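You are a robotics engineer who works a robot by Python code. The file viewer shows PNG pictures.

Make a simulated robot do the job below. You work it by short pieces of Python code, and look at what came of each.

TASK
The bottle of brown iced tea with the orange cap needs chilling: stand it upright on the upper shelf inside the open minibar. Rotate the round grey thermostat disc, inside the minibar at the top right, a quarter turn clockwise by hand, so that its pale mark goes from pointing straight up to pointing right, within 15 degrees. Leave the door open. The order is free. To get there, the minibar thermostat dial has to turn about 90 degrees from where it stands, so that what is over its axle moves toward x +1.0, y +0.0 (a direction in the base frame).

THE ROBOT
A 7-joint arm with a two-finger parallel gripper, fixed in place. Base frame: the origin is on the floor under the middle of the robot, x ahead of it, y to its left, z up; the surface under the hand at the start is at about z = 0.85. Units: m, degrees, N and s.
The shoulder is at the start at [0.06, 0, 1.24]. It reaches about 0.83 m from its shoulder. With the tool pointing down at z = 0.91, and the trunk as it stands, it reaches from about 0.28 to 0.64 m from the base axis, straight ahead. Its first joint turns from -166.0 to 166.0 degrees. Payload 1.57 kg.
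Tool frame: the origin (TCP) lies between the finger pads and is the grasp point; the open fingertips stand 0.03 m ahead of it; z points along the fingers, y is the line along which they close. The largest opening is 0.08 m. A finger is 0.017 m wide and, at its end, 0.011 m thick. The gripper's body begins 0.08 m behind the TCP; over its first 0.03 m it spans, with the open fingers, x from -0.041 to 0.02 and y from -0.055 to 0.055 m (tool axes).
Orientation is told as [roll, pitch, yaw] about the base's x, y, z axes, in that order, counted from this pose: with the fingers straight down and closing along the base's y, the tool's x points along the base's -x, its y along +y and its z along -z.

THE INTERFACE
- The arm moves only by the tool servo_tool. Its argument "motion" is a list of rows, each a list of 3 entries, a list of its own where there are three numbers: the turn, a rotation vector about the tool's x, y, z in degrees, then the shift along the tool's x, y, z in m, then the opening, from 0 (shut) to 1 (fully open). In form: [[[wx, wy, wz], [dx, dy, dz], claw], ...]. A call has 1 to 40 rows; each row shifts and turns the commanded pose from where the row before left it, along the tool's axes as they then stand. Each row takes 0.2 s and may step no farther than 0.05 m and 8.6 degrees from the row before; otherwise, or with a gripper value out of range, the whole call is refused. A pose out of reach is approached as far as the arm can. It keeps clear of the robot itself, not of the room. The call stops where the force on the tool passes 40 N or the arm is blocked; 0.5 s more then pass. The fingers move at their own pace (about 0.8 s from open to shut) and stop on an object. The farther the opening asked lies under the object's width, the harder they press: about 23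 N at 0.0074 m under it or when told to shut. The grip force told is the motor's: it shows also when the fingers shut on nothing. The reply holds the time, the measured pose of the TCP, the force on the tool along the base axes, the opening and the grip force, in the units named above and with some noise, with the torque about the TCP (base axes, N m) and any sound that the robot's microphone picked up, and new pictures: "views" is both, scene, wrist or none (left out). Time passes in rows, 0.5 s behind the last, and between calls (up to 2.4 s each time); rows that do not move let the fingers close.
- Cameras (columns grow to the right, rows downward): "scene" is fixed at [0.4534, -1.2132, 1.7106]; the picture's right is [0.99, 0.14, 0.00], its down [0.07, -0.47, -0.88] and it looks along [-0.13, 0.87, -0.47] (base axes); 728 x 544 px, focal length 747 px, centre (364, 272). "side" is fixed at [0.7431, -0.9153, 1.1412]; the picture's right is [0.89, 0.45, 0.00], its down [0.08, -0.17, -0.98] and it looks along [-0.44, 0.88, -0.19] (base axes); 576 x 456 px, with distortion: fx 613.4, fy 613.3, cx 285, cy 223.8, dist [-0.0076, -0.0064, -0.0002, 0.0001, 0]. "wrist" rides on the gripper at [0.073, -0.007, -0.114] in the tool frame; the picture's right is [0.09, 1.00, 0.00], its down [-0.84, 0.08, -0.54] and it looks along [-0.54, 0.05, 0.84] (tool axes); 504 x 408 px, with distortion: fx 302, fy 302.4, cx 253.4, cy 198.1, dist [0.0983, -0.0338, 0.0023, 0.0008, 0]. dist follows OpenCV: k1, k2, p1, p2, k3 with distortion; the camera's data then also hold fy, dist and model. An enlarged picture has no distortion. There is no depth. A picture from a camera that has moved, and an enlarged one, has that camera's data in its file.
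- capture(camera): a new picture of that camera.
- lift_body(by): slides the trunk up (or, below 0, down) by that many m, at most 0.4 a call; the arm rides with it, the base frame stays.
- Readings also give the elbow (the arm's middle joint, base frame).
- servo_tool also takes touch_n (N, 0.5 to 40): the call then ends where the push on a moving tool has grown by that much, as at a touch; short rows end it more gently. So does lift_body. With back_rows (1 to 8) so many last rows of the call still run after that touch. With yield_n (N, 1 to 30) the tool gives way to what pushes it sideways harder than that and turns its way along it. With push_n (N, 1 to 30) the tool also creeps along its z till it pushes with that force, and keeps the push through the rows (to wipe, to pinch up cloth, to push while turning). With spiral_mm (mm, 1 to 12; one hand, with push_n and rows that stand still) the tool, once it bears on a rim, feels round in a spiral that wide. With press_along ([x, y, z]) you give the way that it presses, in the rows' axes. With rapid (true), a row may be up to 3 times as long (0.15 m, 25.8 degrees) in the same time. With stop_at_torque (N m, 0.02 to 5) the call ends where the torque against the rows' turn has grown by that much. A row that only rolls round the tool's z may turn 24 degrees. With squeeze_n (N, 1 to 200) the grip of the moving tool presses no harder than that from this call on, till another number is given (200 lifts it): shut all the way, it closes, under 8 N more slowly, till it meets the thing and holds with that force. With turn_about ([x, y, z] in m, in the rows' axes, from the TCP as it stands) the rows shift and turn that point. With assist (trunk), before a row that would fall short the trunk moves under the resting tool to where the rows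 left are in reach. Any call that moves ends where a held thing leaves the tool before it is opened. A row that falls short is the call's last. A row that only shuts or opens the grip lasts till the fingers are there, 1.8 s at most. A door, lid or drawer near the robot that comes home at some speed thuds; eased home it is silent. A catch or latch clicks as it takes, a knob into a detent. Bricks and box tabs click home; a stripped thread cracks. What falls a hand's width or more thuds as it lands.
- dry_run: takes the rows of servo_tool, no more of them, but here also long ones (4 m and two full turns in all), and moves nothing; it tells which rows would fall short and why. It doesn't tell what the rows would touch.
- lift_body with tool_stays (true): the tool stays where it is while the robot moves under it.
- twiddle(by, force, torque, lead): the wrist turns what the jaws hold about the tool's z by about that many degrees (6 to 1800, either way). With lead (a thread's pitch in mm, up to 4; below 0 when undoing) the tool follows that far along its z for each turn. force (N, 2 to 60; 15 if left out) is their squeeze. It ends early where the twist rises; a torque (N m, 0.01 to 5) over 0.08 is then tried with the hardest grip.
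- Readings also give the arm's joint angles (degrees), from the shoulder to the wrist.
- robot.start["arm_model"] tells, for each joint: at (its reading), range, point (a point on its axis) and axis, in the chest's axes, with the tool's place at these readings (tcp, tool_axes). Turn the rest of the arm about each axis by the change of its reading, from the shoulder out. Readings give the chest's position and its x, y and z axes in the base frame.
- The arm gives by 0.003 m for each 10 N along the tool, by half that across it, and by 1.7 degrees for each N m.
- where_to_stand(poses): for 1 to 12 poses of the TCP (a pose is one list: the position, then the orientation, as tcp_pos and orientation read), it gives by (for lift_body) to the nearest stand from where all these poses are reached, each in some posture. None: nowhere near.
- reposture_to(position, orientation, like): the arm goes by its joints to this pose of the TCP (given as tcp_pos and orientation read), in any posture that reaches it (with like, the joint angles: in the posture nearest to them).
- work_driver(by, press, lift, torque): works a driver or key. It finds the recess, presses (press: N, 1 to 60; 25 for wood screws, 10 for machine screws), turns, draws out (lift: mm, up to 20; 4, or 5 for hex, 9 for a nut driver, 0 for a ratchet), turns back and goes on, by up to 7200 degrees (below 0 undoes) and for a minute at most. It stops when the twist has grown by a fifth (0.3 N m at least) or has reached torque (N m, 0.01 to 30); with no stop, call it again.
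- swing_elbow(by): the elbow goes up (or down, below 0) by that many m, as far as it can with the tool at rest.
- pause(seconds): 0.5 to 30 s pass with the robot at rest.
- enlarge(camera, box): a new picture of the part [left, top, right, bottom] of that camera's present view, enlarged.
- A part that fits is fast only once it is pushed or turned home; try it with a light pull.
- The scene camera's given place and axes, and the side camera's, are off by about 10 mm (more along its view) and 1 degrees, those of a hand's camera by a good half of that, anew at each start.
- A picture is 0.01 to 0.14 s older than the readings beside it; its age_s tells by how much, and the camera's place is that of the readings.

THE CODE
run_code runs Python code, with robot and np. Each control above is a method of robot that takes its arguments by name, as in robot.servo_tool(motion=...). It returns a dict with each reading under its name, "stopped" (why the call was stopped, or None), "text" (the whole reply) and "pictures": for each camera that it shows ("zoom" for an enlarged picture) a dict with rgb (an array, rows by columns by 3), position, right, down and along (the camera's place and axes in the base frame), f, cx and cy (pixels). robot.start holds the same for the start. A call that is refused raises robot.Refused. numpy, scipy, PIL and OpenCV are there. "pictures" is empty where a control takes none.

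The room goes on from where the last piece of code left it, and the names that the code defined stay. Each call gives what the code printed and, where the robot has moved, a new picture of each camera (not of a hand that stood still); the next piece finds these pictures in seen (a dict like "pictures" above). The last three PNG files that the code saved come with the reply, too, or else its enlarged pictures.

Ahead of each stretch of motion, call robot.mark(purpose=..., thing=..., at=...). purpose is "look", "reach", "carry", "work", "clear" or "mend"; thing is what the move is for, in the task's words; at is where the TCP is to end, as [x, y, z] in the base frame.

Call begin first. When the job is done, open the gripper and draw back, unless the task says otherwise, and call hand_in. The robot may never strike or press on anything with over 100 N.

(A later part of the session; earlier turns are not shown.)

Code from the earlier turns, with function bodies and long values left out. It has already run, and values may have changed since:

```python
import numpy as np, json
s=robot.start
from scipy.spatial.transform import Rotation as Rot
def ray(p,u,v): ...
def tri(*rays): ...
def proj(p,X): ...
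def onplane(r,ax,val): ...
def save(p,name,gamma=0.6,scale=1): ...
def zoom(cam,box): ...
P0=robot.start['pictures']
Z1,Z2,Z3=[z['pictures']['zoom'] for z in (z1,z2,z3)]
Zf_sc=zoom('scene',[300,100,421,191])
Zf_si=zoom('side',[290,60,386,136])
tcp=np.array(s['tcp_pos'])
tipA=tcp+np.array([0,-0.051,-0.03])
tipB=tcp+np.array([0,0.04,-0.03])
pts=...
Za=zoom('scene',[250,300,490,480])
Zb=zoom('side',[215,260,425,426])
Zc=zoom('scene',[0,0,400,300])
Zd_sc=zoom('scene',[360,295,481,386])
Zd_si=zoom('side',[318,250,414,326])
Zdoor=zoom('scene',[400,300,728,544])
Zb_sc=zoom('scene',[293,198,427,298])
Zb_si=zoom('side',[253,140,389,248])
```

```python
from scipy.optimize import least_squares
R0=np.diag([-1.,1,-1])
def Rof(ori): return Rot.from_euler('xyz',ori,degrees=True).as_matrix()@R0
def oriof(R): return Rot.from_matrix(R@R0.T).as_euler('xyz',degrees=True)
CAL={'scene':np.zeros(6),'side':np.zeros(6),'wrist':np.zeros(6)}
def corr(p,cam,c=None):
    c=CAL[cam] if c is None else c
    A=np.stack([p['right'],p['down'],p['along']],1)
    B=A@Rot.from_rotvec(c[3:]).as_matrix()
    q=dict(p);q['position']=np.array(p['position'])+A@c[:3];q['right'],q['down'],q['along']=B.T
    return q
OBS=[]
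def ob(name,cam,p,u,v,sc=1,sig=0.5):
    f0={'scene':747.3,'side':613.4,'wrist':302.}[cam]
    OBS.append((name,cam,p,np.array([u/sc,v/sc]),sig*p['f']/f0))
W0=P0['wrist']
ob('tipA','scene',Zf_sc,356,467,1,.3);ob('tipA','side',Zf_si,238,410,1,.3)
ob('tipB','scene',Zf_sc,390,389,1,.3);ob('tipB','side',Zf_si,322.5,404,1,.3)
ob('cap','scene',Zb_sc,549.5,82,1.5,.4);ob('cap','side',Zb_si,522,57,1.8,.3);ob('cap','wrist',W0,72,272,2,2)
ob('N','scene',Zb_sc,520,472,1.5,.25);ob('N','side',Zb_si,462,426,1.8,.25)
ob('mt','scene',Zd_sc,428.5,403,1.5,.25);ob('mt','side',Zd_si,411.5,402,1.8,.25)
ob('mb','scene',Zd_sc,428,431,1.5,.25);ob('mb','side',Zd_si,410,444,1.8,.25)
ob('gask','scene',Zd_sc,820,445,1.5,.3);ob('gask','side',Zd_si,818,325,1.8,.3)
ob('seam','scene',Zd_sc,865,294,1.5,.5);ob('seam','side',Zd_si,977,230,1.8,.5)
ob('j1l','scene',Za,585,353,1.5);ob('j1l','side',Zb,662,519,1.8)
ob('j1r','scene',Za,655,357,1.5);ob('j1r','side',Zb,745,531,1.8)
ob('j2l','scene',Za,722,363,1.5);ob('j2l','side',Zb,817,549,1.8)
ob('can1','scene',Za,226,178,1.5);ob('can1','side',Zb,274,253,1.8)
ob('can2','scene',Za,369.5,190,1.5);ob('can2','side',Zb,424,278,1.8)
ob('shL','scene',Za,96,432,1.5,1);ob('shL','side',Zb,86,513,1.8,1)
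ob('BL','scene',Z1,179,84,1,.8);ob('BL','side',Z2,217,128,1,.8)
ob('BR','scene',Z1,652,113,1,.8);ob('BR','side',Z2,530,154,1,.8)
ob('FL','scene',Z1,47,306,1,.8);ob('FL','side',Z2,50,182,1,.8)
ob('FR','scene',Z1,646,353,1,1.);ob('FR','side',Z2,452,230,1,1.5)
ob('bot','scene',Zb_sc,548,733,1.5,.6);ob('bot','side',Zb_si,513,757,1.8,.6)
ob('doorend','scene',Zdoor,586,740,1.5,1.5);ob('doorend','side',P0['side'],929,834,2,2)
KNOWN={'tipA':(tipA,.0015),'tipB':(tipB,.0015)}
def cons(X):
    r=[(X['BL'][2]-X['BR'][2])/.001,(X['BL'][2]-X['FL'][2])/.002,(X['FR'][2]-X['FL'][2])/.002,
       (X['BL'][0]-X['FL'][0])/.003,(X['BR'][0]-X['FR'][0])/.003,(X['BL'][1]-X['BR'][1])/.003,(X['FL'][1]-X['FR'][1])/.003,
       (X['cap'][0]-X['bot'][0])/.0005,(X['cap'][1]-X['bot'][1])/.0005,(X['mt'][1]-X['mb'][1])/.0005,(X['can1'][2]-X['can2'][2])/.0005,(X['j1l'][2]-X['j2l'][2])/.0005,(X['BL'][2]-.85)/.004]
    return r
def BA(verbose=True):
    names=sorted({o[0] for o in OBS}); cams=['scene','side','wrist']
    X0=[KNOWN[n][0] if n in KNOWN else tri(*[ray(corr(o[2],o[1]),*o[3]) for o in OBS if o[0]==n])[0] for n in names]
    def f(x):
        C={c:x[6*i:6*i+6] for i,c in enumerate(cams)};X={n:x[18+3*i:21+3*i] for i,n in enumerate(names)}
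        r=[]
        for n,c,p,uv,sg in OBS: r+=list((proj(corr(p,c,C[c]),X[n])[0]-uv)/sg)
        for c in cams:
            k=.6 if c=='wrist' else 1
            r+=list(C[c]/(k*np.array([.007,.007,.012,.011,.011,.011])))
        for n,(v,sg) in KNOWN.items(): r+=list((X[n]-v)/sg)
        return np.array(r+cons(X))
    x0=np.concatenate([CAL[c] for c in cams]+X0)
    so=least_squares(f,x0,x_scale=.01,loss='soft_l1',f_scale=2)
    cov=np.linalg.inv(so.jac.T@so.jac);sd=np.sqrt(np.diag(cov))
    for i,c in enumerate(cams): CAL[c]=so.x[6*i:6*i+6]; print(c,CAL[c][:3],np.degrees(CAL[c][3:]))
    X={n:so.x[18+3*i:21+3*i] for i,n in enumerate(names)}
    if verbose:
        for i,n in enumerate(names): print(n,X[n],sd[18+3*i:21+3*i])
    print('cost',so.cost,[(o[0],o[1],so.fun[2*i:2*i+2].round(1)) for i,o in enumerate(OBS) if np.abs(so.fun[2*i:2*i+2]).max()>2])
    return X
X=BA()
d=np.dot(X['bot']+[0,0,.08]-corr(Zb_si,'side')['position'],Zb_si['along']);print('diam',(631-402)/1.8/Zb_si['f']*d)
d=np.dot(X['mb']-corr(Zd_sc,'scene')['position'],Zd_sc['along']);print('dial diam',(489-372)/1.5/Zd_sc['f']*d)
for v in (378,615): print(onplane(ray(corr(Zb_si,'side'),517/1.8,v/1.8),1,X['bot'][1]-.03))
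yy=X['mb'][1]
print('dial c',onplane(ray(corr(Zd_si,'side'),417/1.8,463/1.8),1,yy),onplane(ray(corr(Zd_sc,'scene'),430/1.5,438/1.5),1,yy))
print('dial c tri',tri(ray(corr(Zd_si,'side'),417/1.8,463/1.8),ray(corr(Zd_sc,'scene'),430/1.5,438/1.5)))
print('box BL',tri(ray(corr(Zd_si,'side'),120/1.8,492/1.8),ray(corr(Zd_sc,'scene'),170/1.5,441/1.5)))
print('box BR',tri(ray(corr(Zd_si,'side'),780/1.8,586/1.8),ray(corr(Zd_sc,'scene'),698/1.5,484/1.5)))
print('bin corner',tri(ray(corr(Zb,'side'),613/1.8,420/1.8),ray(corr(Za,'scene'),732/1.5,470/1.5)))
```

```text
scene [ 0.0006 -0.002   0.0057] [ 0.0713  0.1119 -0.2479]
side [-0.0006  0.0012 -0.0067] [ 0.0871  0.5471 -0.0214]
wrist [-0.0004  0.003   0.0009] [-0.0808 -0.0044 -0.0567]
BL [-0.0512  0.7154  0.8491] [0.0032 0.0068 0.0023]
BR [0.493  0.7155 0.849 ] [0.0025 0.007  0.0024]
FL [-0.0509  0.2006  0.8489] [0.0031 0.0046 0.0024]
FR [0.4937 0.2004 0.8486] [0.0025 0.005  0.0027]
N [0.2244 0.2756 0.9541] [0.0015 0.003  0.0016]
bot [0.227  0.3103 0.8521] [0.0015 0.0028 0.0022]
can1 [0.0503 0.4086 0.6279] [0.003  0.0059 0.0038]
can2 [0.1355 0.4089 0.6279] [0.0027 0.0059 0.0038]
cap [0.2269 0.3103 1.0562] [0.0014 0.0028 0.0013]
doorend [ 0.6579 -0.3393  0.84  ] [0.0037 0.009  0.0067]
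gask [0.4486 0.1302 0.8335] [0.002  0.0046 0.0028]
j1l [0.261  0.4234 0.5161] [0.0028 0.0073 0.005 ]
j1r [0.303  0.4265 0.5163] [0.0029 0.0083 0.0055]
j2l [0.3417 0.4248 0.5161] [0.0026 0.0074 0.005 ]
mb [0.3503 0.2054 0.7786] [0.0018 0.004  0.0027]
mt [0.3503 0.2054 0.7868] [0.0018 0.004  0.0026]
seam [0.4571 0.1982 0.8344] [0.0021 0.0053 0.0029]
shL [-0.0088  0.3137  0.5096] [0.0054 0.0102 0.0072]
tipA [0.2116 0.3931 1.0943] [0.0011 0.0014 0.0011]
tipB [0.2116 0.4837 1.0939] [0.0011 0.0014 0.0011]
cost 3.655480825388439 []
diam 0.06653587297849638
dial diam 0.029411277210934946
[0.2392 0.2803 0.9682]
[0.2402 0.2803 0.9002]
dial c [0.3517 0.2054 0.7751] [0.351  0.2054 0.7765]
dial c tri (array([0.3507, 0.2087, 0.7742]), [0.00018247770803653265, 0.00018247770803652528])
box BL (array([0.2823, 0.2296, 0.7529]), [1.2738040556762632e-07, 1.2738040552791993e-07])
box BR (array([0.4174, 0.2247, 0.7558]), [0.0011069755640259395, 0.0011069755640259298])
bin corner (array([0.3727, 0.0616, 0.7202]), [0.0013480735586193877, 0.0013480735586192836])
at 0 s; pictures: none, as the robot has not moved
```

```python
from scipy.interpolate import CubicSpline, PchipInterpolator
from scipy.spatial.transform import Slerp
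AM=s['arm_model']
def fk(q,chest):
    T=np.eye(4);pts=[]
    for i in range(7):
        a=np.array(AM['axis'][i]);a/=np.linalg.norm(a);p=np.array(AM['point'][i])
        pts.append(T[:3,:3]@p+T[:3,3]+chest)
        M=np.eye(4);M[:3,:3]=Rot.from_rotvec(a*np.radians(q[i]-AM['at'][i])).as_matrix();M[:3,3]=p-M[:3,:3]@p
        T=T@M
    return T[:3,:3]@np.array(AM['tcp'])+T[:3,3]+chest,T[:3,:3]@np.array(AM['tool_axes']).T,np.array(pts)
RNG=np.array(AM['range'])
def ik(p,R,q0,chest,w=0.002,wm=0.0):
    mid=RNG.mean(1);half=(RNG[:,1]-RNG[:,0])/2
    def f(q):
        P,Q,_=fk(q,chest)
        return np.concatenate([(P-p)*100,Rot.from_matrix(Q@R.T).as_rotvec()*30,w*(q-q0),wm*((q-mid)/half)**3])
    so=least_squares(f,np.clip(q0,RNG[:,0]+.01,RNG[:,1]-.01),bounds=(RNG[:,0],RNG[:,1]))
    return so.x,np.linalg.norm(so.fun[:6])
def rows_from(p,R,poses):
    rows=[]
    for P,Q,g in poses:
        rows.append([np.degrees(Rot.from_matrix(R.T@Q).as_rotvec()).tolist(),(R.T@(P-p)).tolist(),float(g)]);p,R=P,Q
    return rows
def Rh(yaw=0,pitch=0,roll=0):
    # tool z along +y, camera on top; yaw + toward -x, pitch + downward, roll + clockwise
    B=np.array([[0,1,0],[0,0,1],[1,0,0.]])
    return Rot.from_euler('z',yaw,degrees=True).as_matrix()@Rot.from_euler('x',-pitch,degrees=True).as_matrix()@B@Rot.from_euler('z',roll,degrees=True).as_matrix()
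def bez(ctrl,t):
    c=[np.array(x,float) for x in ctrl]
    while len(c)>1: c=[(1-t)*a+t*b for a,b in zip(c,c[1:])]
    return c[0]
ease=lambda t:(lambda u:u*u*(3-2*u))(np.clip(t,0,1))
p0=np.array(s['tcp_pos']);Rs=Rof(s['orientation']);ch=np.array(s['chest position']);q0=np.array(s['joint angles'])
for yaw,pit in ((0,0),(0,10),(-20,10)):
    Rg=Rh(yaw,pit);G=np.array([.227,.310,.95]);pre=G-0.10*Rg[:,2]
    sl=Slerp([0,1],Rot.from_matrix([Rs,Rg]))
    N=22
    poses=[(bez([p0,[.21,.30,1.15],[.2,.17,1.14],pre],t),sl(t).as_matrix(),1) for t in np.linspace(0,1,N+1)[1:]]
    print(yaw,pit,robot.dry_run(motion=rows_from(p0,Rs,poses+[(G,Rg,1)])))
    q=q0
    for i,(P,Q,g) in enumerate(poses+[(G,Rg,1)]):
        q,e=ik(P,Q,q,ch,wm=.03)
        if i%3==0 or i==N: print(P,q.round(0),round(e,3),fk(q,ch)[2][3],fk(q,ch)[2][5])
print(robot.where_to_stand(poses=[[.245,.365,.615,*oriof(Rh(0,0))],[.245,.13,.63,*oriof(Rh(0,0))],[.351,.19,.775,*oriof(Rh(0,0,-45))],[.351,.19,.775,*oriof(Rh(0,0,45))]]))
```

```text
0 0 {'stopped': None, 'text': "would fall short: row 13, 14, 15, 16, 17, 18, 19, 20, 21, 22, 23 (row 13: the arm would meet the robot's body; short by 0.011 m and 4.0 degrees; another posture of the arm reaches the last pose; with assist the robot looks for a place from which the rows are in reach)", 'would fall short': "row 13, 14, 15, 16, 17, 18, 19, 20, 21, 22, 23 (row 13: the arm would meet the robot's body; short by 0.011 m and 4.0 degrees; another posture of the arm reaches the last pose; with assist the robot looks for a place from which the rows are in reach)", 'pictures': {}}
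[0.2115 0.4244 1.1274] [-112.   87.   67.   93.  -83. -115.   25.] 0.0 [-0.0258  0.2894  1.2342] [0.2235 0.4118 1.3517]
[0.2103 0.3677 1.1338] [-114.   94.   73.  112.  -85. -115.   18.] 0.0 [-0.0361  0.2847  1.2683] [0.2532 0.3142 1.3481]
[0.209  0.3158 1.1333] [-112.  102.   78.  128.  -86. -115.   10.] 0.0 [-0.0212  0.2821  1.31  ] [0.2733 0.2195 1.3262]
[0.2085 0.2709 1.1236] [-103.  112.   87.  140.  -87. -115.   -0.] 0.0 [0.0267 0.2783 1.3519] [0.2829 0.1337 1.2857]
[0.2093 0.2356 1.1027] [ -85.  119.  103.  147.  -87. -115.  -13.] 0.0 [0.1146 0.2631 1.3774] [0.2817 0.0624 1.2268]
[0.2122 0.212  1.0682] [ -58.  117.  128.  147.  -86. -115.  -26.] 0.0 [0.2249 0.2227 1.36  ] [0.2707 0.0109 1.1504]
[0.2179 0.2027 1.0181] [ -37.  107.  147.  140.  -84. -115.  -31.] 1.004 [0.3045 0.1666 1.3012] [ 0.2571 -0.0178  1.0673]
[0.227 0.21  0.95 ] [ -33.  101.  147.  131.  -81. -115.  -18.] 9.231 [0.3195 0.1519 1.2698] [ 0.2801 -0.0339  1.0355]
[0.227 0.31  0.95 ] [ -76.   96.  147.  125.  -25. -115.   20.] 8.44 [0.1494 0.2886 1.2456] [0.2589 0.1348 1.0105]
0 10 {'stopped': None, 'text': 'would fall short: row 13, 14, 15, 16, 17, 18, 19, 20, 21, 22, 23 (row 13: joint 4, 6 at its end (1 is at the shoulder); short by 0.004 m and 1.0 degrees; another posture of the arm reaches the last pose; with assist the robot looks for a place from which the rows are in reach)', 'would fall short': 'row 13, 14, 15, 16, 17, 18, 19, 20, 21, 22, 23 (row 13: joint 4, 6 at its end (1 is at the shoulder); short by 0.004 m and 1.0 degrees; another posture of the arm reaches the last pose; with assist the robot looks for a place from which the rows are in reach)', 'pictures': {}}
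[0.2115 0.4244 1.1274] [-112.   87.   67.   93.  -84. -115.   25.] 0.0 [-0.026   0.2893  1.2335] [0.2221 0.4131 1.3519]
[0.2103 0.3677 1.1339] [-115.   93.   72.  112.  -86. -115.   19.] 0.0 [-0.0386  0.2842  1.2648] [0.2484 0.3195 1.3504]
[0.209  0.3158 1.1338] [-114.  101.   76.  127.  -87. -114.   13.] 0.0 [-0.0295  0.281   1.3041] [0.266  0.2284 1.3332]
[0.2085 0.2711 1.1253] [-107.  109.   82.  139.  -88. -114.    5.] 0.0 [0.0076 0.28   1.3396] [0.2743 0.1452 1.2997]
[0.2093 0.2359 1.1063] [ -92.  115.   95.  147.  -86. -115.   -5.] 0.213 [0.0798 0.2742 1.3645] [0.2759 0.0759 1.25  ]
[0.2122 0.2126 1.0749] [ -69.  116.  117.  147.  -84. -115.  -15.] 1.303 [0.1858 0.2464 1.3609] [0.2796 0.0246 1.1796]
[0.2179 0.2037 1.0292] [ -48.  110.  140.  146.  -78. -115.  -25.] 0.0 [0.2708 0.2013 1.3195] [ 0.2478 -0.0069  1.1026]
[0.227  0.2115 0.9674] [ -40.  102.  147.  137.  -73. -115.  -16.] 4.851 [0.3007 0.1787 1.2777] [ 0.261  -0.0149  1.0499]
[0.227 0.31  0.95 ] [ -75.   97.  147.  130.  -29. -115.   16.] 4.413 [0.1537 0.2871 1.251 ] [0.2484 0.1145 1.0226]
-20 10 {'stopped': None, 'text': 'would fall short: row 11, 12, 13, 14, 15, 16, 17, 18, 19, 20, 21, 22, 23 (row 11: joint 4 at its end (1 is at the shoulder); short by 0.015 m and 6.0 degrees; another posture of the arm reaches the last pose; with assist the robot looks for a place from which the rows are in reach)', 'would fall short': 'row 11, 12, 13, 14, 15, 16, 17, 18, 19, 20, 21, 22, 23 (row 11: joint 4 at its end (1 is at the shoulder); short by 0.015 m and 6.0 degrees; another posture of the arm reaches the last pose; with assist the robot looks for a place from which the rows are in reach)', 'pictures': {}}
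[0.2115 0.4244 1.1274] [-112.   86.   66.   94.  -83. -115.   26.] 0.0 [-0.0274  0.2889  1.2305] [0.2203 0.4107 1.3518]
[0.2101 0.3678 1.1339] [-116.   92.   71.  115.  -84. -113.   22.] 0.0 [-0.047   0.2816  1.2588] [0.239  0.3105 1.3496]
[0.208  0.316  1.1338] [-117.   99.   74.  132.  -83. -112.   17.] 0.0 [-0.047   0.2766  1.2955] [0.2459 0.2145 1.331 ]
[0.2053 0.2716 1.1253] [-112.  107.   80.  147.  -80. -112.   11.] 0.012 [-0.0206  0.2761  1.3313] [0.2405 0.1294 1.296 ]
[0.2024 0.2371 1.1063] [ -91.  124.   99.  147.  -81. -104.    2.] 4.426 [0.0842 0.2525 1.4034] [0.2752 0.0781 1.2484]
[0.1993 0.2149 1.0749] [ -54.  123.  133.  147.  -77. -105.  -18.] 6.488 [0.234  0.1996 1.385 ] [0.2697 0.0154 1.1489]
[0.1962 0.2075 1.0292] [ -40.  108.  147.  147.  -70. -115.  -26.] 5.776 [0.2974 0.1747 1.306 ] [ 0.227  -0.0167  1.084 ]
[0.1933 0.2175 0.9674] [ -47.  107.  147.  147.  -55. -115.   -5.] 10.997 [0.2719 0.2066 1.3006] [0.2258 0.0043 1.0818]
[0.227 0.31  0.95 ] [-137.   64.  147.  135.   50.  -88.   78.] 0.771 [-0.1185  0.1879  1.0853] [0.157  0.1064 0.9939]
solution.py:74: UserWarning: Gimbal lock detected. Setting third angle to zero since it is not possible to uniquely determine all angles.
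{'stopped': None, 'text': 'by: -0.2', 'by': -0.2, 'pictures': {}}
at 0 s; pictures: scene, wrist, side
```

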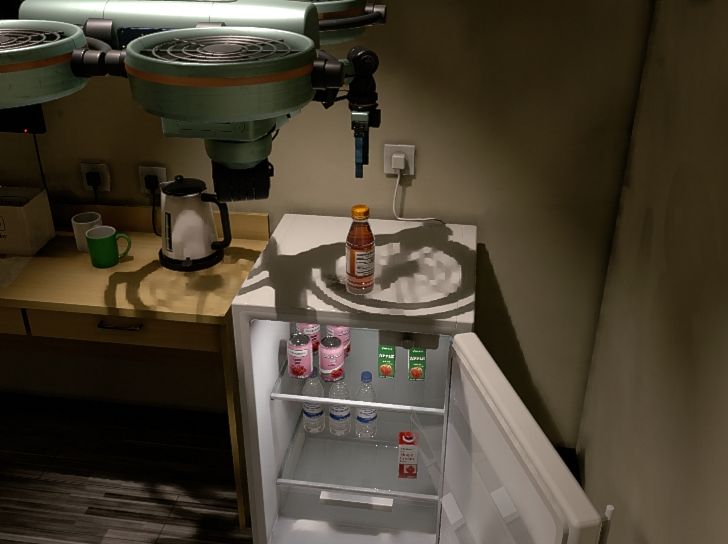

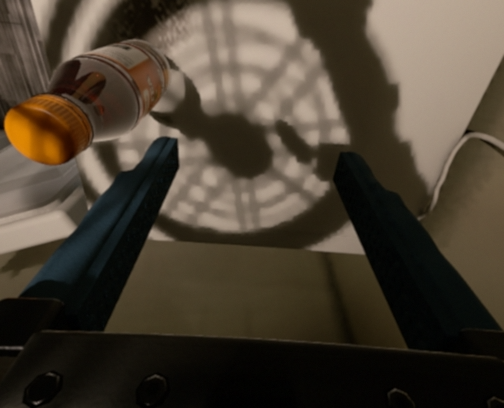

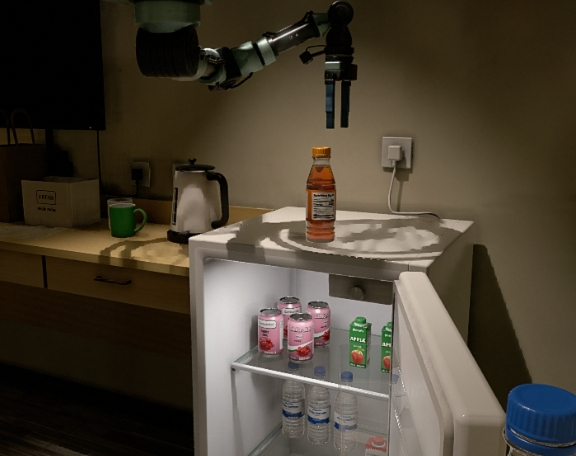

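```python
import warnings;warnings.filterwarnings('ignore')
AX=np.array(AM['axis']);AX/=np.linalg.norm(AX,axis=1)[:,None];PT=np.array(AM['point']);AT=np.array(AM['at'])
KS=[np.array([[0,-a[2],a[1]],[a[2],0,-a[0]],[-a[1],a[0],0]]) for a in AX];TA=Rot.from_matrix(np.array(AM['tool_axes']).T).as_matrix()
def fkj(q,chest):
    R=np.eye(3);t=np.array(chest,float);pts=[];axs=[]
    for i in range(7):
        pts.append(R@PT[i]+t);axs.append(R@AX[i]);th=np.radians(q[i]-AT[i])
        M=np.eye(3)+np.sin(th)*KS[i]+(1-np.cos(th))*KS[i]@KS[i]
        t=t+R@(PT[i]-M@PT[i]);R=R@M
    P=R@np.array(AM['tcp'])+t;pts=np.array(pts);axs=np.array(axs)
    return P,R@TA,pts,np.vstack([np.cross(axs,P-pts).T,axs.T])
def ikn(p,R,q,chest,it=30):
    q=np.array(q,float)
    for k in range(it):
        P,Q,_,J=fkj(q,chest);e=np.concatenate([p-P,Rot.from_matrix(R@Q.T).as_rotvec()])
        if np.linalg.norm(e)<1e-5:break
        dq=np.degrees(J.T@np.linalg.solve(J@J.T+1e-5*np.eye(6),e));q+=dq*min(1,15/np.abs(dq).max())
    return q,np.linalg.norm(e)
def manifold(p,R,q,chest,step=12,n=40):
    q,e=ikn(p,R,q,chest,100);out=[q]
    if e>1e-3: return []
    for sg in (1,-1):
        qq=q;prev=np.linalg.svd(fkj(q,chest)[3])[2][-1]*sg
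        for k in range(n):
            v=np.linalg.svd(fkj(qq,chest)[3])[2][-1];v*=np.sign(v@prev);prev=v
            qq,_=ikn(p,R,qq+v*step,chest)
            if (qq<RNG[:,0]).any() or (qq>RNG[:,1]).any():break
            out=out+[qq] if sg>0 else [qq]+out
    return out
qg=[-90,-30,20,120,-60,-30,0]
for nm,p,R,dz in (('pre',[.227,.21,.96],Rh(0,5),0),('grasp',[.227,.31,.95],Rh(0,5),0),('front',[.24,.13,.96],Rh(0,5),0),('front low',[.24,.13,.75],Rh(0,5),0),('front low',[.24,.13,.63],Rh(0,5),-.2),('place',[.245,.365,.615],Rh(0,5),-.2),('dial',[.351,.19,.775],Rh(0,0),-.2)):
    print(nm,p,dz)
    for q in manifold(np.array(p),R,qg,ch+[0,0,dz],step=20): print('  ',q.round(0),fkj(q,ch+[0,0,dz])[2][3].round(2),round(np.linalg.norm(q-q0)))
```

```text
pre [0.227, 0.21, 0.96] 0
   [-114.  -79.   32.  130. -153.  -26.    8.] [ 0.19 -0.26  1.15] 207
grasp [0.227, 0.31, 0.95] 0
   [-129.  -65.   39.  126. -119.  -15.  -23.] [ 0.24 -0.19  1.09] 197
   [-125.  -62.   39.  126. -133.  -11.  -11.] [ 0.22 -0.2   1.08] 197
   [-122.  -60.   40.  126. -147.   -9.    2.] [ 0.21 -0.2   1.07] 198
   [-120.  -58.   40.  126. -162.   -8.   15.] [ 0.2  -0.2   1.06] 202
front [0.24, 0.13, 0.96] 0
   [-109.  -89.   28.  125. -159.  -42.   15.] [ 0.17 -0.28  1.21] 211
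front low [0.24, 0.13, 0.75] 0
   [-154.  -61.   -1.   75. -114.  -80.  -14.] [ 0.28 -0.11  1.07] 177
   [-144.  -61.    5.   75. -126.  -72.   -9.] [ 0.26 -0.14  1.07] 176
   [-134.  -59.   12.   75. -140.  -66.   -3.] [ 0.23 -0.17  1.06] 176
   [-125.  -57.   17.   75. -154.  -62.    5.] [ 0.2  -0.19  1.05] 177
   [-116.  -55.   23.   75. -168.  -59.   13.] [ 0.17 -0.2   1.04] 179
front low [0.24, 0.13, 0.63] -0.2
   [-113.  -69.   23.   98. -166.  -50.   13.] [ 0.18 -0.24  0.9 ] 192
place [0.245, 0.365, 0.615] -0.2
   [-164.  -58.   34.   90. -106.  -44.  -22.] [ 0.3  -0.05  0.86] 180
   [-155.  -53.   38.   90. -119.  -35.  -17.] [ 0.27 -0.08  0.84] 177
   [-148.  -48.   41.   90. -133.  -29.   -8.] [ 0.25 -0.09  0.82] 176
   [-141.  -44.   43.   90. -148.  -26.    2.] [ 0.22 -0.1   0.81] 177
   [-136.  -41.   44.   90. -163.  -24.   13.] [ 0.2  -0.11  0.8 ] 179
dial [0.351, 0.19, 0.775] -0.2
   [-122.  -80.   45.  110. -156.  -43.   28.] [ 0.23 -0.24  0.97] 197
at 0 s; pictures: none, as the robot has not moved
```

```python
rng=np.random.default_rng(0)
def allsol(p,R,chest,n=150):
    S=[]
    for k in range(n):
        q,e=ikn(np.array(p),R,rng.uniform(RNG[:,0],RNG[:,1]),chest,60)
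        q=(q+180)%360-180
        if e<1e-4 and (q>RNG[:,0]).all() and (q<RNG[:,1]).all() and all(np.linalg.norm(q-x)>28 for x in S):S.append(q)
    return sorted(S,key=lambda q:(q[1]>0,q[2]>0,q[5]>0,q[0]))
for nm,p,R,dz in (('pre',[.227,.23,.96],Rh(0,5),0),('grasp',[.227,.31,.95],Rh(0,5),0),('front',[.24,.14,.96],Rh(0,5),0),('front low',[.24,.14,.63],Rh(0,5),-.1),('place',[.245,.365,.615],Rh(0,5),-.1),('dial',[.351,.19,.775],Rh(0,0),-.1)):
    print(nm,p,dz)
    for q in allsol(p,R,ch+[0,0,dz]): print('  ',q.round(0),fkj(q,ch+[0,0,dz])[2][3].round(2),round(np.linalg.norm(q-q0)))
```

```text
66.] [ 0.1  -0.25  1.08] 379
   [ 100.   53. -144.  130.  118.  -36.   86.] [ 0.04 -0.22  1.04] 374
   [  79.   66. -144.  130.  -20.   21. -129.] [ 0.13 -0.26  1.1 ] 358
   [ 109.   48. -146.  130.  -71.   44.  -88.] [ 0.01 -0.2   1.02] 367
grasp [0.227, 0.31, 0.95] 0
   [-19. -28.  -5. 126.  79. -68. 100.] [-0.05 -0.03  0.96] 247
   [ 10. -32. -23. 126.  72. -82.  96.] [-0.07  0.04  0.97] 259
   [  43.  -44.  -37.  126.   60. -103.   87.] [-0.07  0.14  1.01] 275
   [  19.  -34.  -28.  126. -110.   87.  -86.] [-0.07  0.06  0.98] 309
   [  53.  -50.  -39.  126. -127.  111.  -98.] [-0.05  0.18  1.03] 355
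   [-121.  -59.   40.  126. -155.   -9.    9.] [ 0.2  -0.2   1.06] 200
   [-115.  -55.   40.  126.  157.   -9.   54.] [ 0.18 -0.2   1.05] 301
   [-108.  -50.   39.  126.  125.  -13.   83.] [ 0.15 -0.2   1.03] 277
   [-72. -34.  27. 126.  92. -41. 103.] [ 0.03 -0.14  0.98] 245
   [-41. -29.   9. 126.  83. -58. 102.] [-0.03 -0.08  0.96] 242
   [-116.  -56.   40.  126.  -11.    8. -137.] [ 0.18 -0.2   1.05] 263
   [-100.  -45.   38.  126.  -71.   20.  -85.] [ 0.11 -0.19  1.01] 224
   [-57. -31.  19. 126. -93.  49. -77.] [-0.   -0.11  0.97] 240
   [-36. -28.   5. 126. -98.  60. -78.] [-0.03 -0.07  0.96] 256
   [  56.   61. -141.  126. -135.  -11.   -9.] [ 0.22 -0.2   1.07] 294
   [  67.   53. -140.  126.  146.   -9.   64.] [ 0.17 -0.2   1.04] 374
   [  74.   49. -141.  126.  120.  -15.   87.] [ 0.14 -0.2   1.03] 365
   [  51.   65. -141.  126.   63.   16.  156.] [ 0.24 -0.19  1.09] 353
   [  64.   56. -140.  126.  -12.    8. -136.] [ 0.18 -0.2   1.05] 348
   [  68.   53. -140.  126.  -39.   10. -111.] [ 0.16 -0.2   1.04] 336
   [  85.   43. -144.  126.  -76.   24.  -81.] [ 0.09 -0.18  1.  ] 341
   [-132.   47.  142.  126.   57. -107.   84.] [-0.06  0.16  1.02] 179
   [-123.   52.  140.  126. -130.  114. -101.] [-0.05  0.2   1.04] 283
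front [0.24, 0.14, 0.96] 0
   [-78. -65.  42. 126. 139. -47.  70.] [ 0.02 -0.26  1.09] 285
   [-55. -48.  42. 126. 116. -68.  89.] [-0.04 -0.18  1.02] 260
   [-31. -35.  35. 126. 104. -87.  96.] [-0.06 -0.09  0.98] 251
   [  -3.  -28.   19.  126.   96. -103.   98.] [-0.05 -0.01  0.96] 254
   [  23.  -26.    2.  126.   90. -115.   99.] [-0.03  0.04  0.96] 265
   [ -76.  -64.   42.  126.  -43.   49. -108.] [ 0.02 -0.26  1.09] 268
   [-48. -44.  41. 126. -68.  74. -88.] [-0.05 -0.15  1.01] 268
   [ -9. -29.  22. 126. -83. 100. -82.] [-0.06 -0.03  0.96] 291
   [ 15. -26.   7. 126. -88. 111. -81.] [-0.04  0.02  0.96] 309
   [  97.   69. -140.  126.  147.  -44.   63.] [ 0.05 -0.27  1.11] 381
   [ 113.   57. -137.  126.  126.  -57.   81.] [-0.02 -0.23  1.06] 377
   [ 142.   38. -142.  126.  107.  -82.   94.] [-0.06 -0.12  0.99] 389
   [  92.   74. -141.  126.  -23.   41. -125.] [ 0.07 -0.28  1.13] 369
   [ 106.   63. -138.  126.  -45.   50. -106.] [ 0.01 -0.25  1.08] 369
   [ 122.   50. -137.  126.  -62.   65.  -93.] [-0.04 -0.2   1.03] 380
   [ 143.   38. -143.  126.  -74.   83.  -86.] [-0.06 -0.11  0.99] 403
front low [0.24, 0.14, 0.63] -0.1
   [-158.  -57.   -2.   69. -110.  -82.  -12.] [ 0.28 -0.09  0.95] 174
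   [  38.  -13.   -8.   69.   67. -110.   51.] [0.03 0.03 0.84] 244
   [-159.  -57.   -3.   69.   71.   83.  167.] [ 0.28 -0.09  0.95] 330
   [  56.  -14.  -20.   69. -120.  114. -131.] [0.04 0.04 0.84] 352
   [-140.  -56.   10.   69. -133.  -70.   -4.] [ 0.24 -0.14  0.95] 172
   [-122.  -52.   21.   69. -161.  -62.    9.] [ 0.19 -0.18  0.93] 174
   [-53. -23.  40.  69. 107. -84.  53.] [ 0.02 -0.09  0.85] 230
   [-21. -16.  29.  69.  88. -97.  55.] [ 0.01 -0.03  0.84] 222
   [  11.  -13.   10.   69.   76. -105.   53.] [0.02 0.   0.84] 230
   [-112.  -48.   27.   69.    2.   60. -161.] [ 0.15 -0.18  0.92] 305
   [ -91.  -39.   37.   69.  -32.   65. -142.] [ 0.08 -0.17  0.89] 283
   [ -38.  -19.   36.   69.  -84.   91. -126.] [ 0.01 -0.06  0.85] 288
   [   2.  -13.   15.   69. -101.  103. -126.] [ 0.02 -0.01  0.84] 311
   [  87.   40. -144.   69.  151.  -64.   36.] [ 0.09 -0.17  0.89] 376
   [ 116.   27. -139.   69.  116.  -78.   51.] [ 0.03 -0.11  0.86] 370
   [ 143.   18. -144.   69.   96.  -91.   54.] [ 0.01 -0.06  0.85] 381
   [  98.   35. -141.   69.  -45.   69. -136.] [ 0.06 -0.15  0.88] 388
   [ 119.   26. -139.   69.  -67.   80. -128.] [ 0.02 -0.1   0.86] 400
place [0.245, 0.365, 0.615] -0.1
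   [ 11.  -6. -40.  57. 102. -62.  50.] [0.06 0.02 0.84] 268
   [ 61. -19. -59.  57.  72. -78.  50.] [0.04 0.09 0.85] 286
   [110. -47. -28.  57.  -1. -99.  20.] [0.14 0.18 0.91] 286
   [124. -51. -16.  57. -25. -97.   8.] [0.19 0.17 0.93] 291
   [  -5.   -5.  -28.   57.  -75.   60. -130.] [0.06 0.01 0.84] 289
   [  45.  -12.  -60.   57.  -93.   70. -129.] [0.05 0.05 0.84] 329
   [  94.  -40.  -40.   57. -156.   97. -148.] [0.09 0.17 0.89] 387
   [-158.  -33.   48.   57. -150.  -45.    6.] [ 0.21 -0.03  0.88] 165
   [-131.  -17.   60.   57.  153.  -44.   34.] [ 0.13 -0.04  0.85] 268
   [-86.  -6.  41.  57. 119. -54.  47.] [ 0.08 -0.01  0.84] 234
   [-63.  -4.  22.  57. 114. -56.  48.] [ 0.07 -0.    0.84] 235
   [-40.  -4.   3.  57. 111. -57.  49.] [0.07 0.01 0.84] 241
   [152. -53.   8.  57. -65. -81.  -7.] [0.25 0.11 0.93] 307
   [-155.  -31.   50.   57.   22.   43. -170.] [ 0.2  -0.04  0.87] 303
   [-145.  -25.   56.   57.   -1.   42. -159.] [ 0.16 -0.04  0.86] 283
   [-133.  -18.   60.   57.  -25.   44. -147.] [ 0.13 -0.04  0.85] 266
   [-101.   -7.   51.   57.  -55.   52. -135.] [ 0.09 -0.01  0.84] 254
   [ -52.   -4.   13.   57.  -68.   57. -131.] [0.07 0.   0.84] 264
   [   5.   43. -144.   57. -116.  -55.   -7.] [0.25 0.   0.9 ] 255
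   [  20.   34. -133.   57. -146.  -46.    4.] [ 0.21 -0.03  0.88] 262
   [  53.   15. -120.   57.  147.  -45.   37.] [ 0.12 -0.03  0.85] 351
   [  89.    6. -135.   57.  121.  -53.   47.] [ 0.08 -0.01  0.84] 363
   [  25.   31. -129.   57.   22.   43. -170.] [ 0.2  -0.04  0.87] 367
   [  37.   24. -123.   57.   -5.   42. -157.] [ 0.16 -0.04  0.86] 355
   [  55.   14. -120.   57.  -37.   46. -142.] [ 0.11 -0.03  0.84] 352
   [  89.    6. -135.   57.  -59.   53. -133.] [ 0.08 -0.01  0.84] 376
   [-160.    6.  133.   57.   99.  -63.   51.] [0.06 0.03 0.84] 224
   [-98.  32. 131.  57.  43. -91.  41.] [0.06 0.15 0.88] 157
   [-159.    7.  133.   57.  -81.   63. -129.] [0.06 0.03 0.84] 265
   [-114.   22.  122.   57. -114.   81. -132.] [0.04 0.1  0.86] 270
   [ -94.   34.  133.   57. -142.   93. -141.] [0.07 0.15 0.88] 289
dial [0.351, 0.19, 0.775] -0.1
   [  43.   -7.  -31.   90.   85. -101.   83.] [0.06 0.02 0.84] 269
   [  9.  -6.  -2.  90. -91.  97. -96.] [0.06 0.   0.84] 296
   [ 42.  -7. -31.  90. -95. 101. -97.] [0.06 0.02 0.84] 321
   [  65.  -10.  -49.   90. -100.  106.  -97.] [0.07 0.04 0.84] 342
   [-107.  -49.   54.   90.  155.  -52.   56.] [ 0.15 -0.2   0.93] 281
   [-67. -15.  58.  90. 104. -83.  82.] [ 0.06 -0.07  0.85] 225
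   [-27.  -7.  29.  90.  93. -93.  84.] [ 0.06 -0.02  0.84] 226
   [ -4.  -6.   9.  90.  90. -96.  84.] [ 0.06 -0.    0.84] 236
   [-122.  -63.   43.   90.    9.   50. -148.] [ 0.22 -0.21  0.98] 298
   [-103.  -44.   56.   90.  -34.   55. -118.] [ 0.13 -0.19  0.91] 263
   [-73. -18.  61.  90. -72.  79. -99.] [ 0.06 -0.08  0.85] 256
   [  55.   65. -139.   90. -164.  -51.   27.] [ 0.23 -0.2   0.99] 282
   [  72.   50. -127.   90.  157.  -52.   55.] [ 0.15 -0.2   0.93] 364
   [  87.   34. -119.   90.  129.  -63.   72.] [ 0.1  -0.15  0.88] 352
   [ 101.   22. -118.   90.  113.  -75.   79.] [ 0.07 -0.1   0.86] 352
   [ 144.    8. -143.   90.   95.  -91.   83.] [ 0.06 -0.02  0.84] 385
   [  48.   70. -144.   90.   30.   54. -162.] [ 0.26 -0.19  1.02] 382
   [  67.   54. -130.   90.  -13.   50. -132.] [ 0.17 -0.2   0.95] 357
   [  77.   44. -124.   90.  -34.   55. -118.] [ 0.13 -0.19  0.91] 353
   [ 101.   22. -118.   90.  -68.   75. -100.] [ 0.07 -0.1   0.86] 367
   [ 141.    8. -140.   90.  -85.   91.  -97.] [ 0.06 -0.03  0.84] 410
   [-123.    9.  137.   90.  -98.  104.  -97.] [0.06 0.03 0.84] 274
   [ -99.   15.  121.   90. -106.  112.  -99.] [0.08 0.07 0.85] 276
at 0 s; pictures: none, as the robot has not moved
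```

```python
BOT=np.array([.227,.310,.85])
def spheres(q,chest,w=.08):
    P,Q,pts,_=fkj(q,chest);S=[]
    for sy in (-1,1):
        for z in (.022,0,-.025,-.05,-.075): S.append((P+Q@[0,sy*(w/2+.007),z],.012))
        S.append((P+Q@[0,sy*.035,-.095],.025))
    S+=[(P+Q@[-.015,0,-.105],.035),(P+Q@[.073,0,-.125],.03)]
    for z in (-.14,-.18,-.225):S.append((P+Q@[0,0,z],.036))
    for t in np.linspace(0,1,7):S.append((pts[3]*(1-t)+pts[5]*t,.055-.025*t))
    for t in np.linspace(0,1,5):S.append((pts[3]*(1-t)+pts[1]*t,.055))
    return np.array([a for a,b in S]),np.array([b for a,b in S])
def dbox(c,lo,hi):
    d=np.maximum(np.array(lo)-c,c-np.array(hi));return np.linalg.norm(np.maximum(d,0),axis=1)+np.minimum(d.max(1),0)
def dcyl(c,b,r,h):
    a=np.linalg.norm(c[:,:2]-b[:2],axis=1)-r;z=c[:,2]-(b[2]+h)
    return np.hypot(np.maximum(a,0),np.maximum(z,0))+np.minimum(np.maximum(a,z),0)
def clear(q,chest):
    c,r=spheres(q,chest)
    return (np.minimum(dcyl(c,BOT,.033,.15),dcyl(c,BOT,.022,.206))-r).min(),(dbox(c,[-.051,.198,0],[.494,.72,.85])-r).min()
def probe(p,R,poses):
    rows=rows_from(p,R,poses)
    a=robot.dry_run(motion=rows)['text']
    return a
for yaw in (0,-20,-35):
  Rg=Rh(yaw,5);G=np.array([.227,.310,.95]);pre=G-0.09*Rg[:,2]
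  for seed in ([-57,-31,19,126,-93,49,-77],):
    for qe in manifold(pre,Rg,seed,ch,step=20):
        tr=[q0+(qe-q0)*t for t in np.linspace(0,1,25)]
        cl=np.array([clear(q,ch) for q in tr])
        print(yaw,qe.round(0),cl.min(0).round(3),[fkj(tr[i],ch)[0].round(2).tolist() for i in (6,12,18)])
        print('     ',probe(p0,Rs,[(*fkj(q,ch)[:2],1) for q in tr[1:]])[:200])
```

```text
0 [ -93.  -63.   36.  130.  -38.   27. -114.] [-0.028  0.071] [[0.4, 0.4, 1.02], [0.47, 0.35, 1.02], [0.39, 0.32, 1.0]]
      every row is in reach
0 [ -86.  -58.   36.  130.  -51.   32. -103.] [-0.024  0.08 ] [[0.42, 0.38, 1.03], [0.49, 0.33, 1.05], [0.41, 0.31, 1.02]]
      would fall short: row 24 (row 24: joint 2, 5 at its end (1 is at the shoulder); short by 0.035 m and 7.0 degrees; another posture of the arm reaches the last pose; with assist the robot looks for a pl
0 [-77. -53.  36. 130. -62.  40. -94.] [-0.015  0.081] [[0.44, 0.37, 1.05], [0.51, 0.31, 1.09], [0.43, 0.3, 1.05]]
      would fall short: row 24 (row 24: joint 2, 5 at its end (1 is at the shoulder); short by 0.041 m and 7.0 degrees; another posture of the arm reaches the last pose; with assist the robot looks for a pl
0 [-66. -47.  33. 130. -71.  49. -88.] [-0.008  0.081] [[0.46, 0.35, 1.07], [0.54, 0.29, 1.12], [0.44, 0.29, 1.08]]
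      would fall short: row 24 (row 24: joint 2, 5 at its end (1 is at the shoulder); short by 0.047 m and 8.0 degrees; another posture of the arm reaches the last pose; with assist the robot looks for a pl
0 [-53. -41.  29. 130. -78.  60. -85.] [0.    0.084] [[0.48, 0.33, 1.09], [0.55, 0.26, 1.16], [0.45, 0.28, 1.1]]
      every row is in reach
0 [-38. -37.  22. 130. -84.  69. -83.] [0.004 0.086] [[0.51, 0.32, 1.12], [0.57, 0.24, 1.2], [0.46, 0.26, 1.11]]
      every row is in reach
0 [-23. -34.  14. 130. -88.  78. -83.] [0.009 0.09 ] [[0.53, 0.3, 1.14], [0.58, 0.22, 1.23], [0.47, 0.25, 1.12]]
      every row is in reach
0 [ -8. -33.   6. 130. -92.  87. -83.] [0.014 0.094] [[0.55, 0.28, 1.17], [0.59, 0.2, 1.26], [0.48, 0.23, 1.12]]
      every row is in reach
0 [  7. -32.  -3. 130. -96.  95. -83.] [0.019 0.094] [[0.56, 0.25, 1.19], [0.59, 0.18, 1.28], [0.48, 0.22, 1.1]]
      every row is in reach
0 [  22.  -34.  -12.  130. -100.  103.  -84.] [0.019 0.093] [[0.58, 0.23, 1.21], [0.6, 0.16, 1.29], [0.48, 0.2, 1.08]]
      every row is in reach
0 [  37.  -36.  -20.  130. -105.  112.  -86.] [0.023 0.084] [[0.59, 0.21, 1.23], [0.61, 0.14, 1.29], [0.48, 0.17, 1.05]]
      every row is in reach
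-20 [  43.  -62.  -12.  139. -109.  104. -104.] [0.02  0.043] [[0.59, 0.16, 1.19], [0.6, 0.05, 1.21], [0.44, 0.08, 0.96]]
      every row is in reach
-20 [  29.  -59.   -9.  139. -104.   92. -100.] [0.019 0.063] [[0.57, 0.19, 1.17], [0.59, 0.09, 1.21], [0.45, 0.11, 0.99]]
      every row is in reach
-20 [ 14. -58.  -7. 139. -99.  79. -98.] [0.02  0.078] [[0.56, 0.22, 1.16], [0.59, 0.12, 1.21], [0.45, 0.14, 1.02]]
      every row is in reach
-20 [ -0. -56.  -3. 139. -95.  67. -96.] [0.014 0.087] [[0.54, 0.24, 1.15], [0.58, 0.15, 1.2], [0.45, 0.17, 1.04]]
      every row is in reach
-20 [-15. -56.   0. 139. -91.  55. -96.] [0.01  0.088] [[0.52, 0.27, 1.13], [0.56, 0.18, 1.19], [0.45, 0.2, 1.05]]
      every row is in reach
-20 [-30. -57.   4. 139. -86.  43. -96.] [0.004 0.085] [[0.5, 0.29, 1.11], [0.55, 0.21, 1.17], [0.44, 0.23, 1.06]]
      every row is in reach
-20 [-43. -58.   7. 139. -79.  31. -99.] [-0.005  0.083] [[0.47, 0.31, 1.1], [0.53, 0.24, 1.14], [0.42, 0.25, 1.05]]
      every row is in reach
-20 [ -55.  -59.    9.  139.  -70.   21. -105.] [-0.014  0.081] [[0.45, 0.33, 1.08], [0.51, 0.27, 1.11], [0.41, 0.27, 1.04]]
      every row is in reach
-20 [ -63.  -60.   11.  139.  -58.   15. -115.] [-0.023  0.076] [[0.44, 0.35, 1.07], [0.5, 0.29, 1.09], [0.4, 0.28, 1.02]]
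      every row is in reach
-20 [ -68.  -61.   11.  139.  -44.   12. -128.] [-0.03   0.071] [[0.42, 0.37, 1.06], [0.48, 0.32, 1.06], [0.39, 0.3, 1.0]]
      every row is in reach
-20 [ -72.  -62.   12.  139.  -29.   10. -141.] [-0.034  0.065] [[0.41, 0.38, 1.05], [0.47, 0.34, 1.04], [0.37, 0.31, 0.98]]
      every row is in reach
-20 [ -74.  -62.   12.  139.  -15.    9. -154.] [-0.034  0.06 ] [[0.4, 0.4, 1.04], [0.46, 0.36, 1.03], [0.36, 0.32, 0.97]]
      every row is in reach
-20 [ -77.  -63.   12.  139.   -1.    9. -168.] [-0.038  0.057] [[0.4, 0.41, 1.04], [0.44, 0.39, 1.01], [0.34, 0.34, 0.96]]
      every row is in reach
-35 [ -45.  -63.  -11.  139.  -30.    9. -161.] [-0.029  0.048] [[0.45, 0.36, 1.08], [0.49, 0.32, 1.06], [0.36, 0.29, 0.95]]
      every row is in reach
-35 [ -41.  -64.  -11.  139.  -44.   11. -147.] [-0.025  0.051] [[0.45, 0.35, 1.08], [0.5, 0.29, 1.07], [0.38, 0.27, 0.97]]
      every row is in reach
-35 [ -37.  -65.  -12.  139.  -58.   14. -135.] [-0.021  0.055] [[0.46, 0.33, 1.09], [0.51, 0.27, 1.09], [0.39, 0.25, 0.98]]
      every row is in reach
-35 [ -29.  -66.  -12.  139.  -70.   21. -125.] [-0.012  0.06 ] [[0.48, 0.31, 1.1], [0.53, 0.24, 1.11], [0.4, 0.23, 0.99]]
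      every row is in reach
at 0 s; pictures: scene, wrist, side
```

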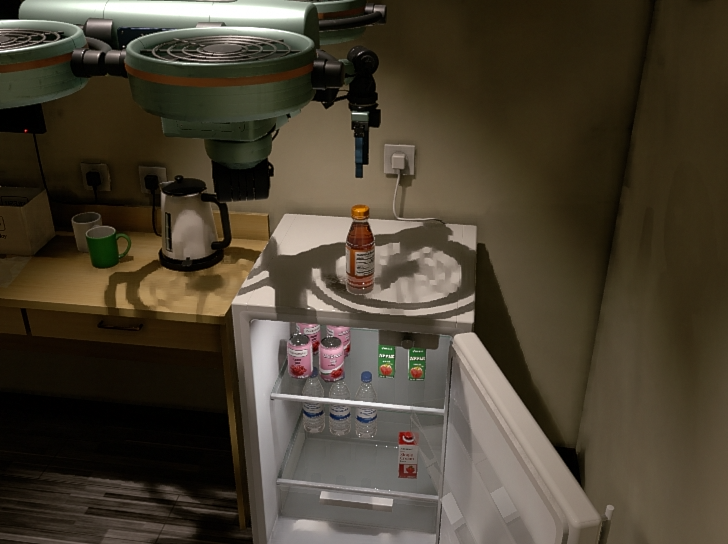

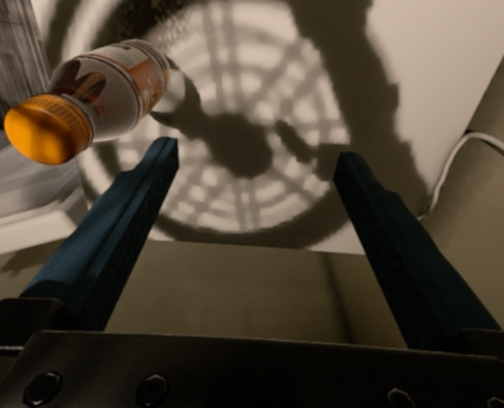

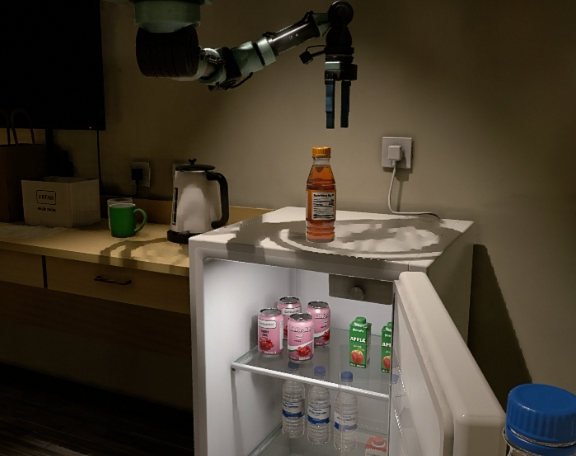

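```python
Rg=Rh(0,5);G=np.array([.227,.310,.945]);pre=G-0.095*Rg[:,2]
def tpath(bulge,yawb,N=28):
    sl=Slerp([0,1],Rot.from_matrix([Rs,Rg]))
    ctrl=[p0,[.22+bulge*.8,.44,1.10],[.23+bulge*1.25,.27,1.04],[.24+bulge*.35,.13,.97],pre]
    out=[]
    for u in np.linspace(0,1,N+1)[1:]:
        t=.6*u+.4*ease(u)
        Q=Rot.from_euler('z',-yawb*np.sin(np.pi*t),degrees=True).as_matrix()@sl(1-(1-t)**1.6).as_matrix()
        out.append((bez(ctrl,t),Q,1))
    return out
def track(poses,q,chest,k=0.0):
    out=[];mid=RNG.mean(1);half=(RNG[:,1]-RNG[:,0])/2
    for P,Q,g in poses:
        q,e=ikn(P,Q,q,chest)
        for _ in range(3):
            v=np.linalg.svd(fkj(q,chest)[3])[2][-1]
            q,e=ikn(P,Q,q-k*v*(v@(((q-mid)/half)**3)),chest)
        out.append(q)
    return np.array(out)
tail=[(G,Rg,1),(G+[0,0,.02],Rg,1),(np.array([.235,.13,.96]),Rg,1),(np.array([.245,.125,.80]),Rg,1)]
for bulge in (.1,.15,.2):
  for yb in (0,20,40):
    ps=tpath(bulge,yb);qs=track(ps,q0,ch,3)
    rows=rows_from(p0,Rs,ps)
    print(bulge,yb,qs[-1].round(0),'viol',np.maximum(qs-RNG[:,1],RNG[:,0]-qs).max(0).round(0),np.array([clear(q,ch) for q in qs]).min(0),'len',round(sum(np.linalg.norm(r[1]) for r in rows),2),round(sum(np.linalg.norm(r[0]) for r in rows)),round(max(np.linalg.norm(r[0]) for r in rows),1))
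    print('    ',probe(p0,Rs,ps+tail)[:220])
```

```text
0.1 0 [ -33.   90.  160.  129.  -71. -120.  -26.] viol [ -55.  -24.   13.  -18.  -83.   14. -144.] [-0.0005  0.0894] len 0.39 117 6.1
     would fall short: row 21, 22, 23, 24, 25, 26, 27, 28, 29, 30, 31, 32 (row 21: joint 3, 6 at its end (1 is at the shoulder); short by 0.011 m and 3.0 degrees; another posture of the arm reaches the last pose; with assist 
0.1 20 [ -44.   85.  154.  129.  -61. -131.  -20.] viol [ -55.  -24.    7.   -7.  -83.   26. -136.] [-0.0016  0.0894] len 0.39 129 7.4
     would fall short: row 19, 20, 21, 22, 23, 24, 25, 26, 27, 28, 29, 30, 31, 32 (row 19: joint 3, 6 at its end (1 is at the shoulder); short by 0.012 m and 3.0 degrees; another posture of the arm reaches the last pose; with
0.1 40 [ -85.   60.  144.  129.   21. -150.   50.] viol [ -54.  -28.   -0.    3.  -83.   36. -122.] [-0.0076  0.0894] len 0.39 154 8.9
     would fall short: row 14, 15, 16, 17, 18, 19, 20, 21, 22, 23, 24, 25, 26, 27, 28, 29, 31, 32 (row 14: joint 4 at its end (1 is at the shoulder); short by 0.014 m and 4.0 degrees; another posture of the arm reaches the la
0.15 0 [ -34.   89.  159.  129.  -70. -121.  -26.] viol [ -55.  -25.   12.  -18.  -83.   14. -144.] [0.0318 0.0894] len 0.44 117 6.1
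     would fall short: row 21, 22, 23, 24, 25, 26, 27, 28, 29, 30, 31, 32 (row 21: joint 3, 6 at its end (1 is at the shoulder); short by 0.006 m and 1.0 degrees; another posture of the arm reaches the last pose; with assist 
0.15 20 [ -44.   85.  154.  129.  -61. -131.  -20.] viol [ -55.  -25.    7.  -13.  -83.   25. -137.] [0.0286 0.0894] len 0.44 129 7.4
     would fall short: row 20, 21, 22, 23, 24, 25, 26, 27, 28, 29, 30, 31, 32 (row 20: joint 3, 6 at its end (1 is at the shoulder); short by 0.017 m and 3.0 degrees; another posture of the arm reaches the last pose; with ass
0.15 40 [ -79.   64.  144.  129.    5. -152.   37.] viol [ -55.  -28.   -2.   -2.  -83.   37. -125.] [0.0268 0.0894] len 0.44 154 8.9
     would fall short: row 18, 19, 20, 21, 22, 23, 24, 25, 26, 27, 28, 29, 30, 31, 32 (row 18: joint 3, 4, 6 at its end (1 is at the shoulder); short by 0.009 m and 2.0 degrees; another posture of the arm reaches the last pos
0.2 0 [ -35.   89.  159.  129.  -69. -122.  -25.] viol [ -56.  -26.   12.  -18.  -83.   15. -144.] [0.0416 0.0894] len 0.5 117 6.1
     would fall short: row 22, 23, 24, 25, 26, 27, 28, 29, 30, 31, 32 (row 22: joint 3, 6 at its end (1 is at the shoulder); short by 0.016 m and 3.0 degrees; another posture of the arm reaches the last pose; with assist the 
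0.2 20 [ -45.   85.  154.  129.  -60. -132.  -19.] viol [ -56.  -26.    7.  -18.  -83.   24. -137.] [0.0416 0.0894] len 0.5 129 7.4
     would fall short: row 20, 21, 22, 23, 24, 25, 26, 27, 28, 29, 30, 31, 32 (row 20: joint 3, 6 at its end (1 is at the shoulder); short by 0.008 m and 1.0 degrees; another posture of the arm reaches the last pose; with ass
0.2 40 [ -75.   67.  145.  129.   -4. -152.   29.] viol [ -56.  -28.   -2.   -7.  -83.   37. -125.] [0.0244 0.0894] len 0.5 154 8.9
     would fall short: row 19, 20, 21, 22, 23, 24, 25, 26, 27, 28, 29, 30, 31, 32 (row 19: joint 3, 6 at its end (1 is at the shoulder); short by 0.014 m and 2.0 degrees; another posture of the arm reaches the last pose; with
at 0 s; pictures: scene, wrist, side
```

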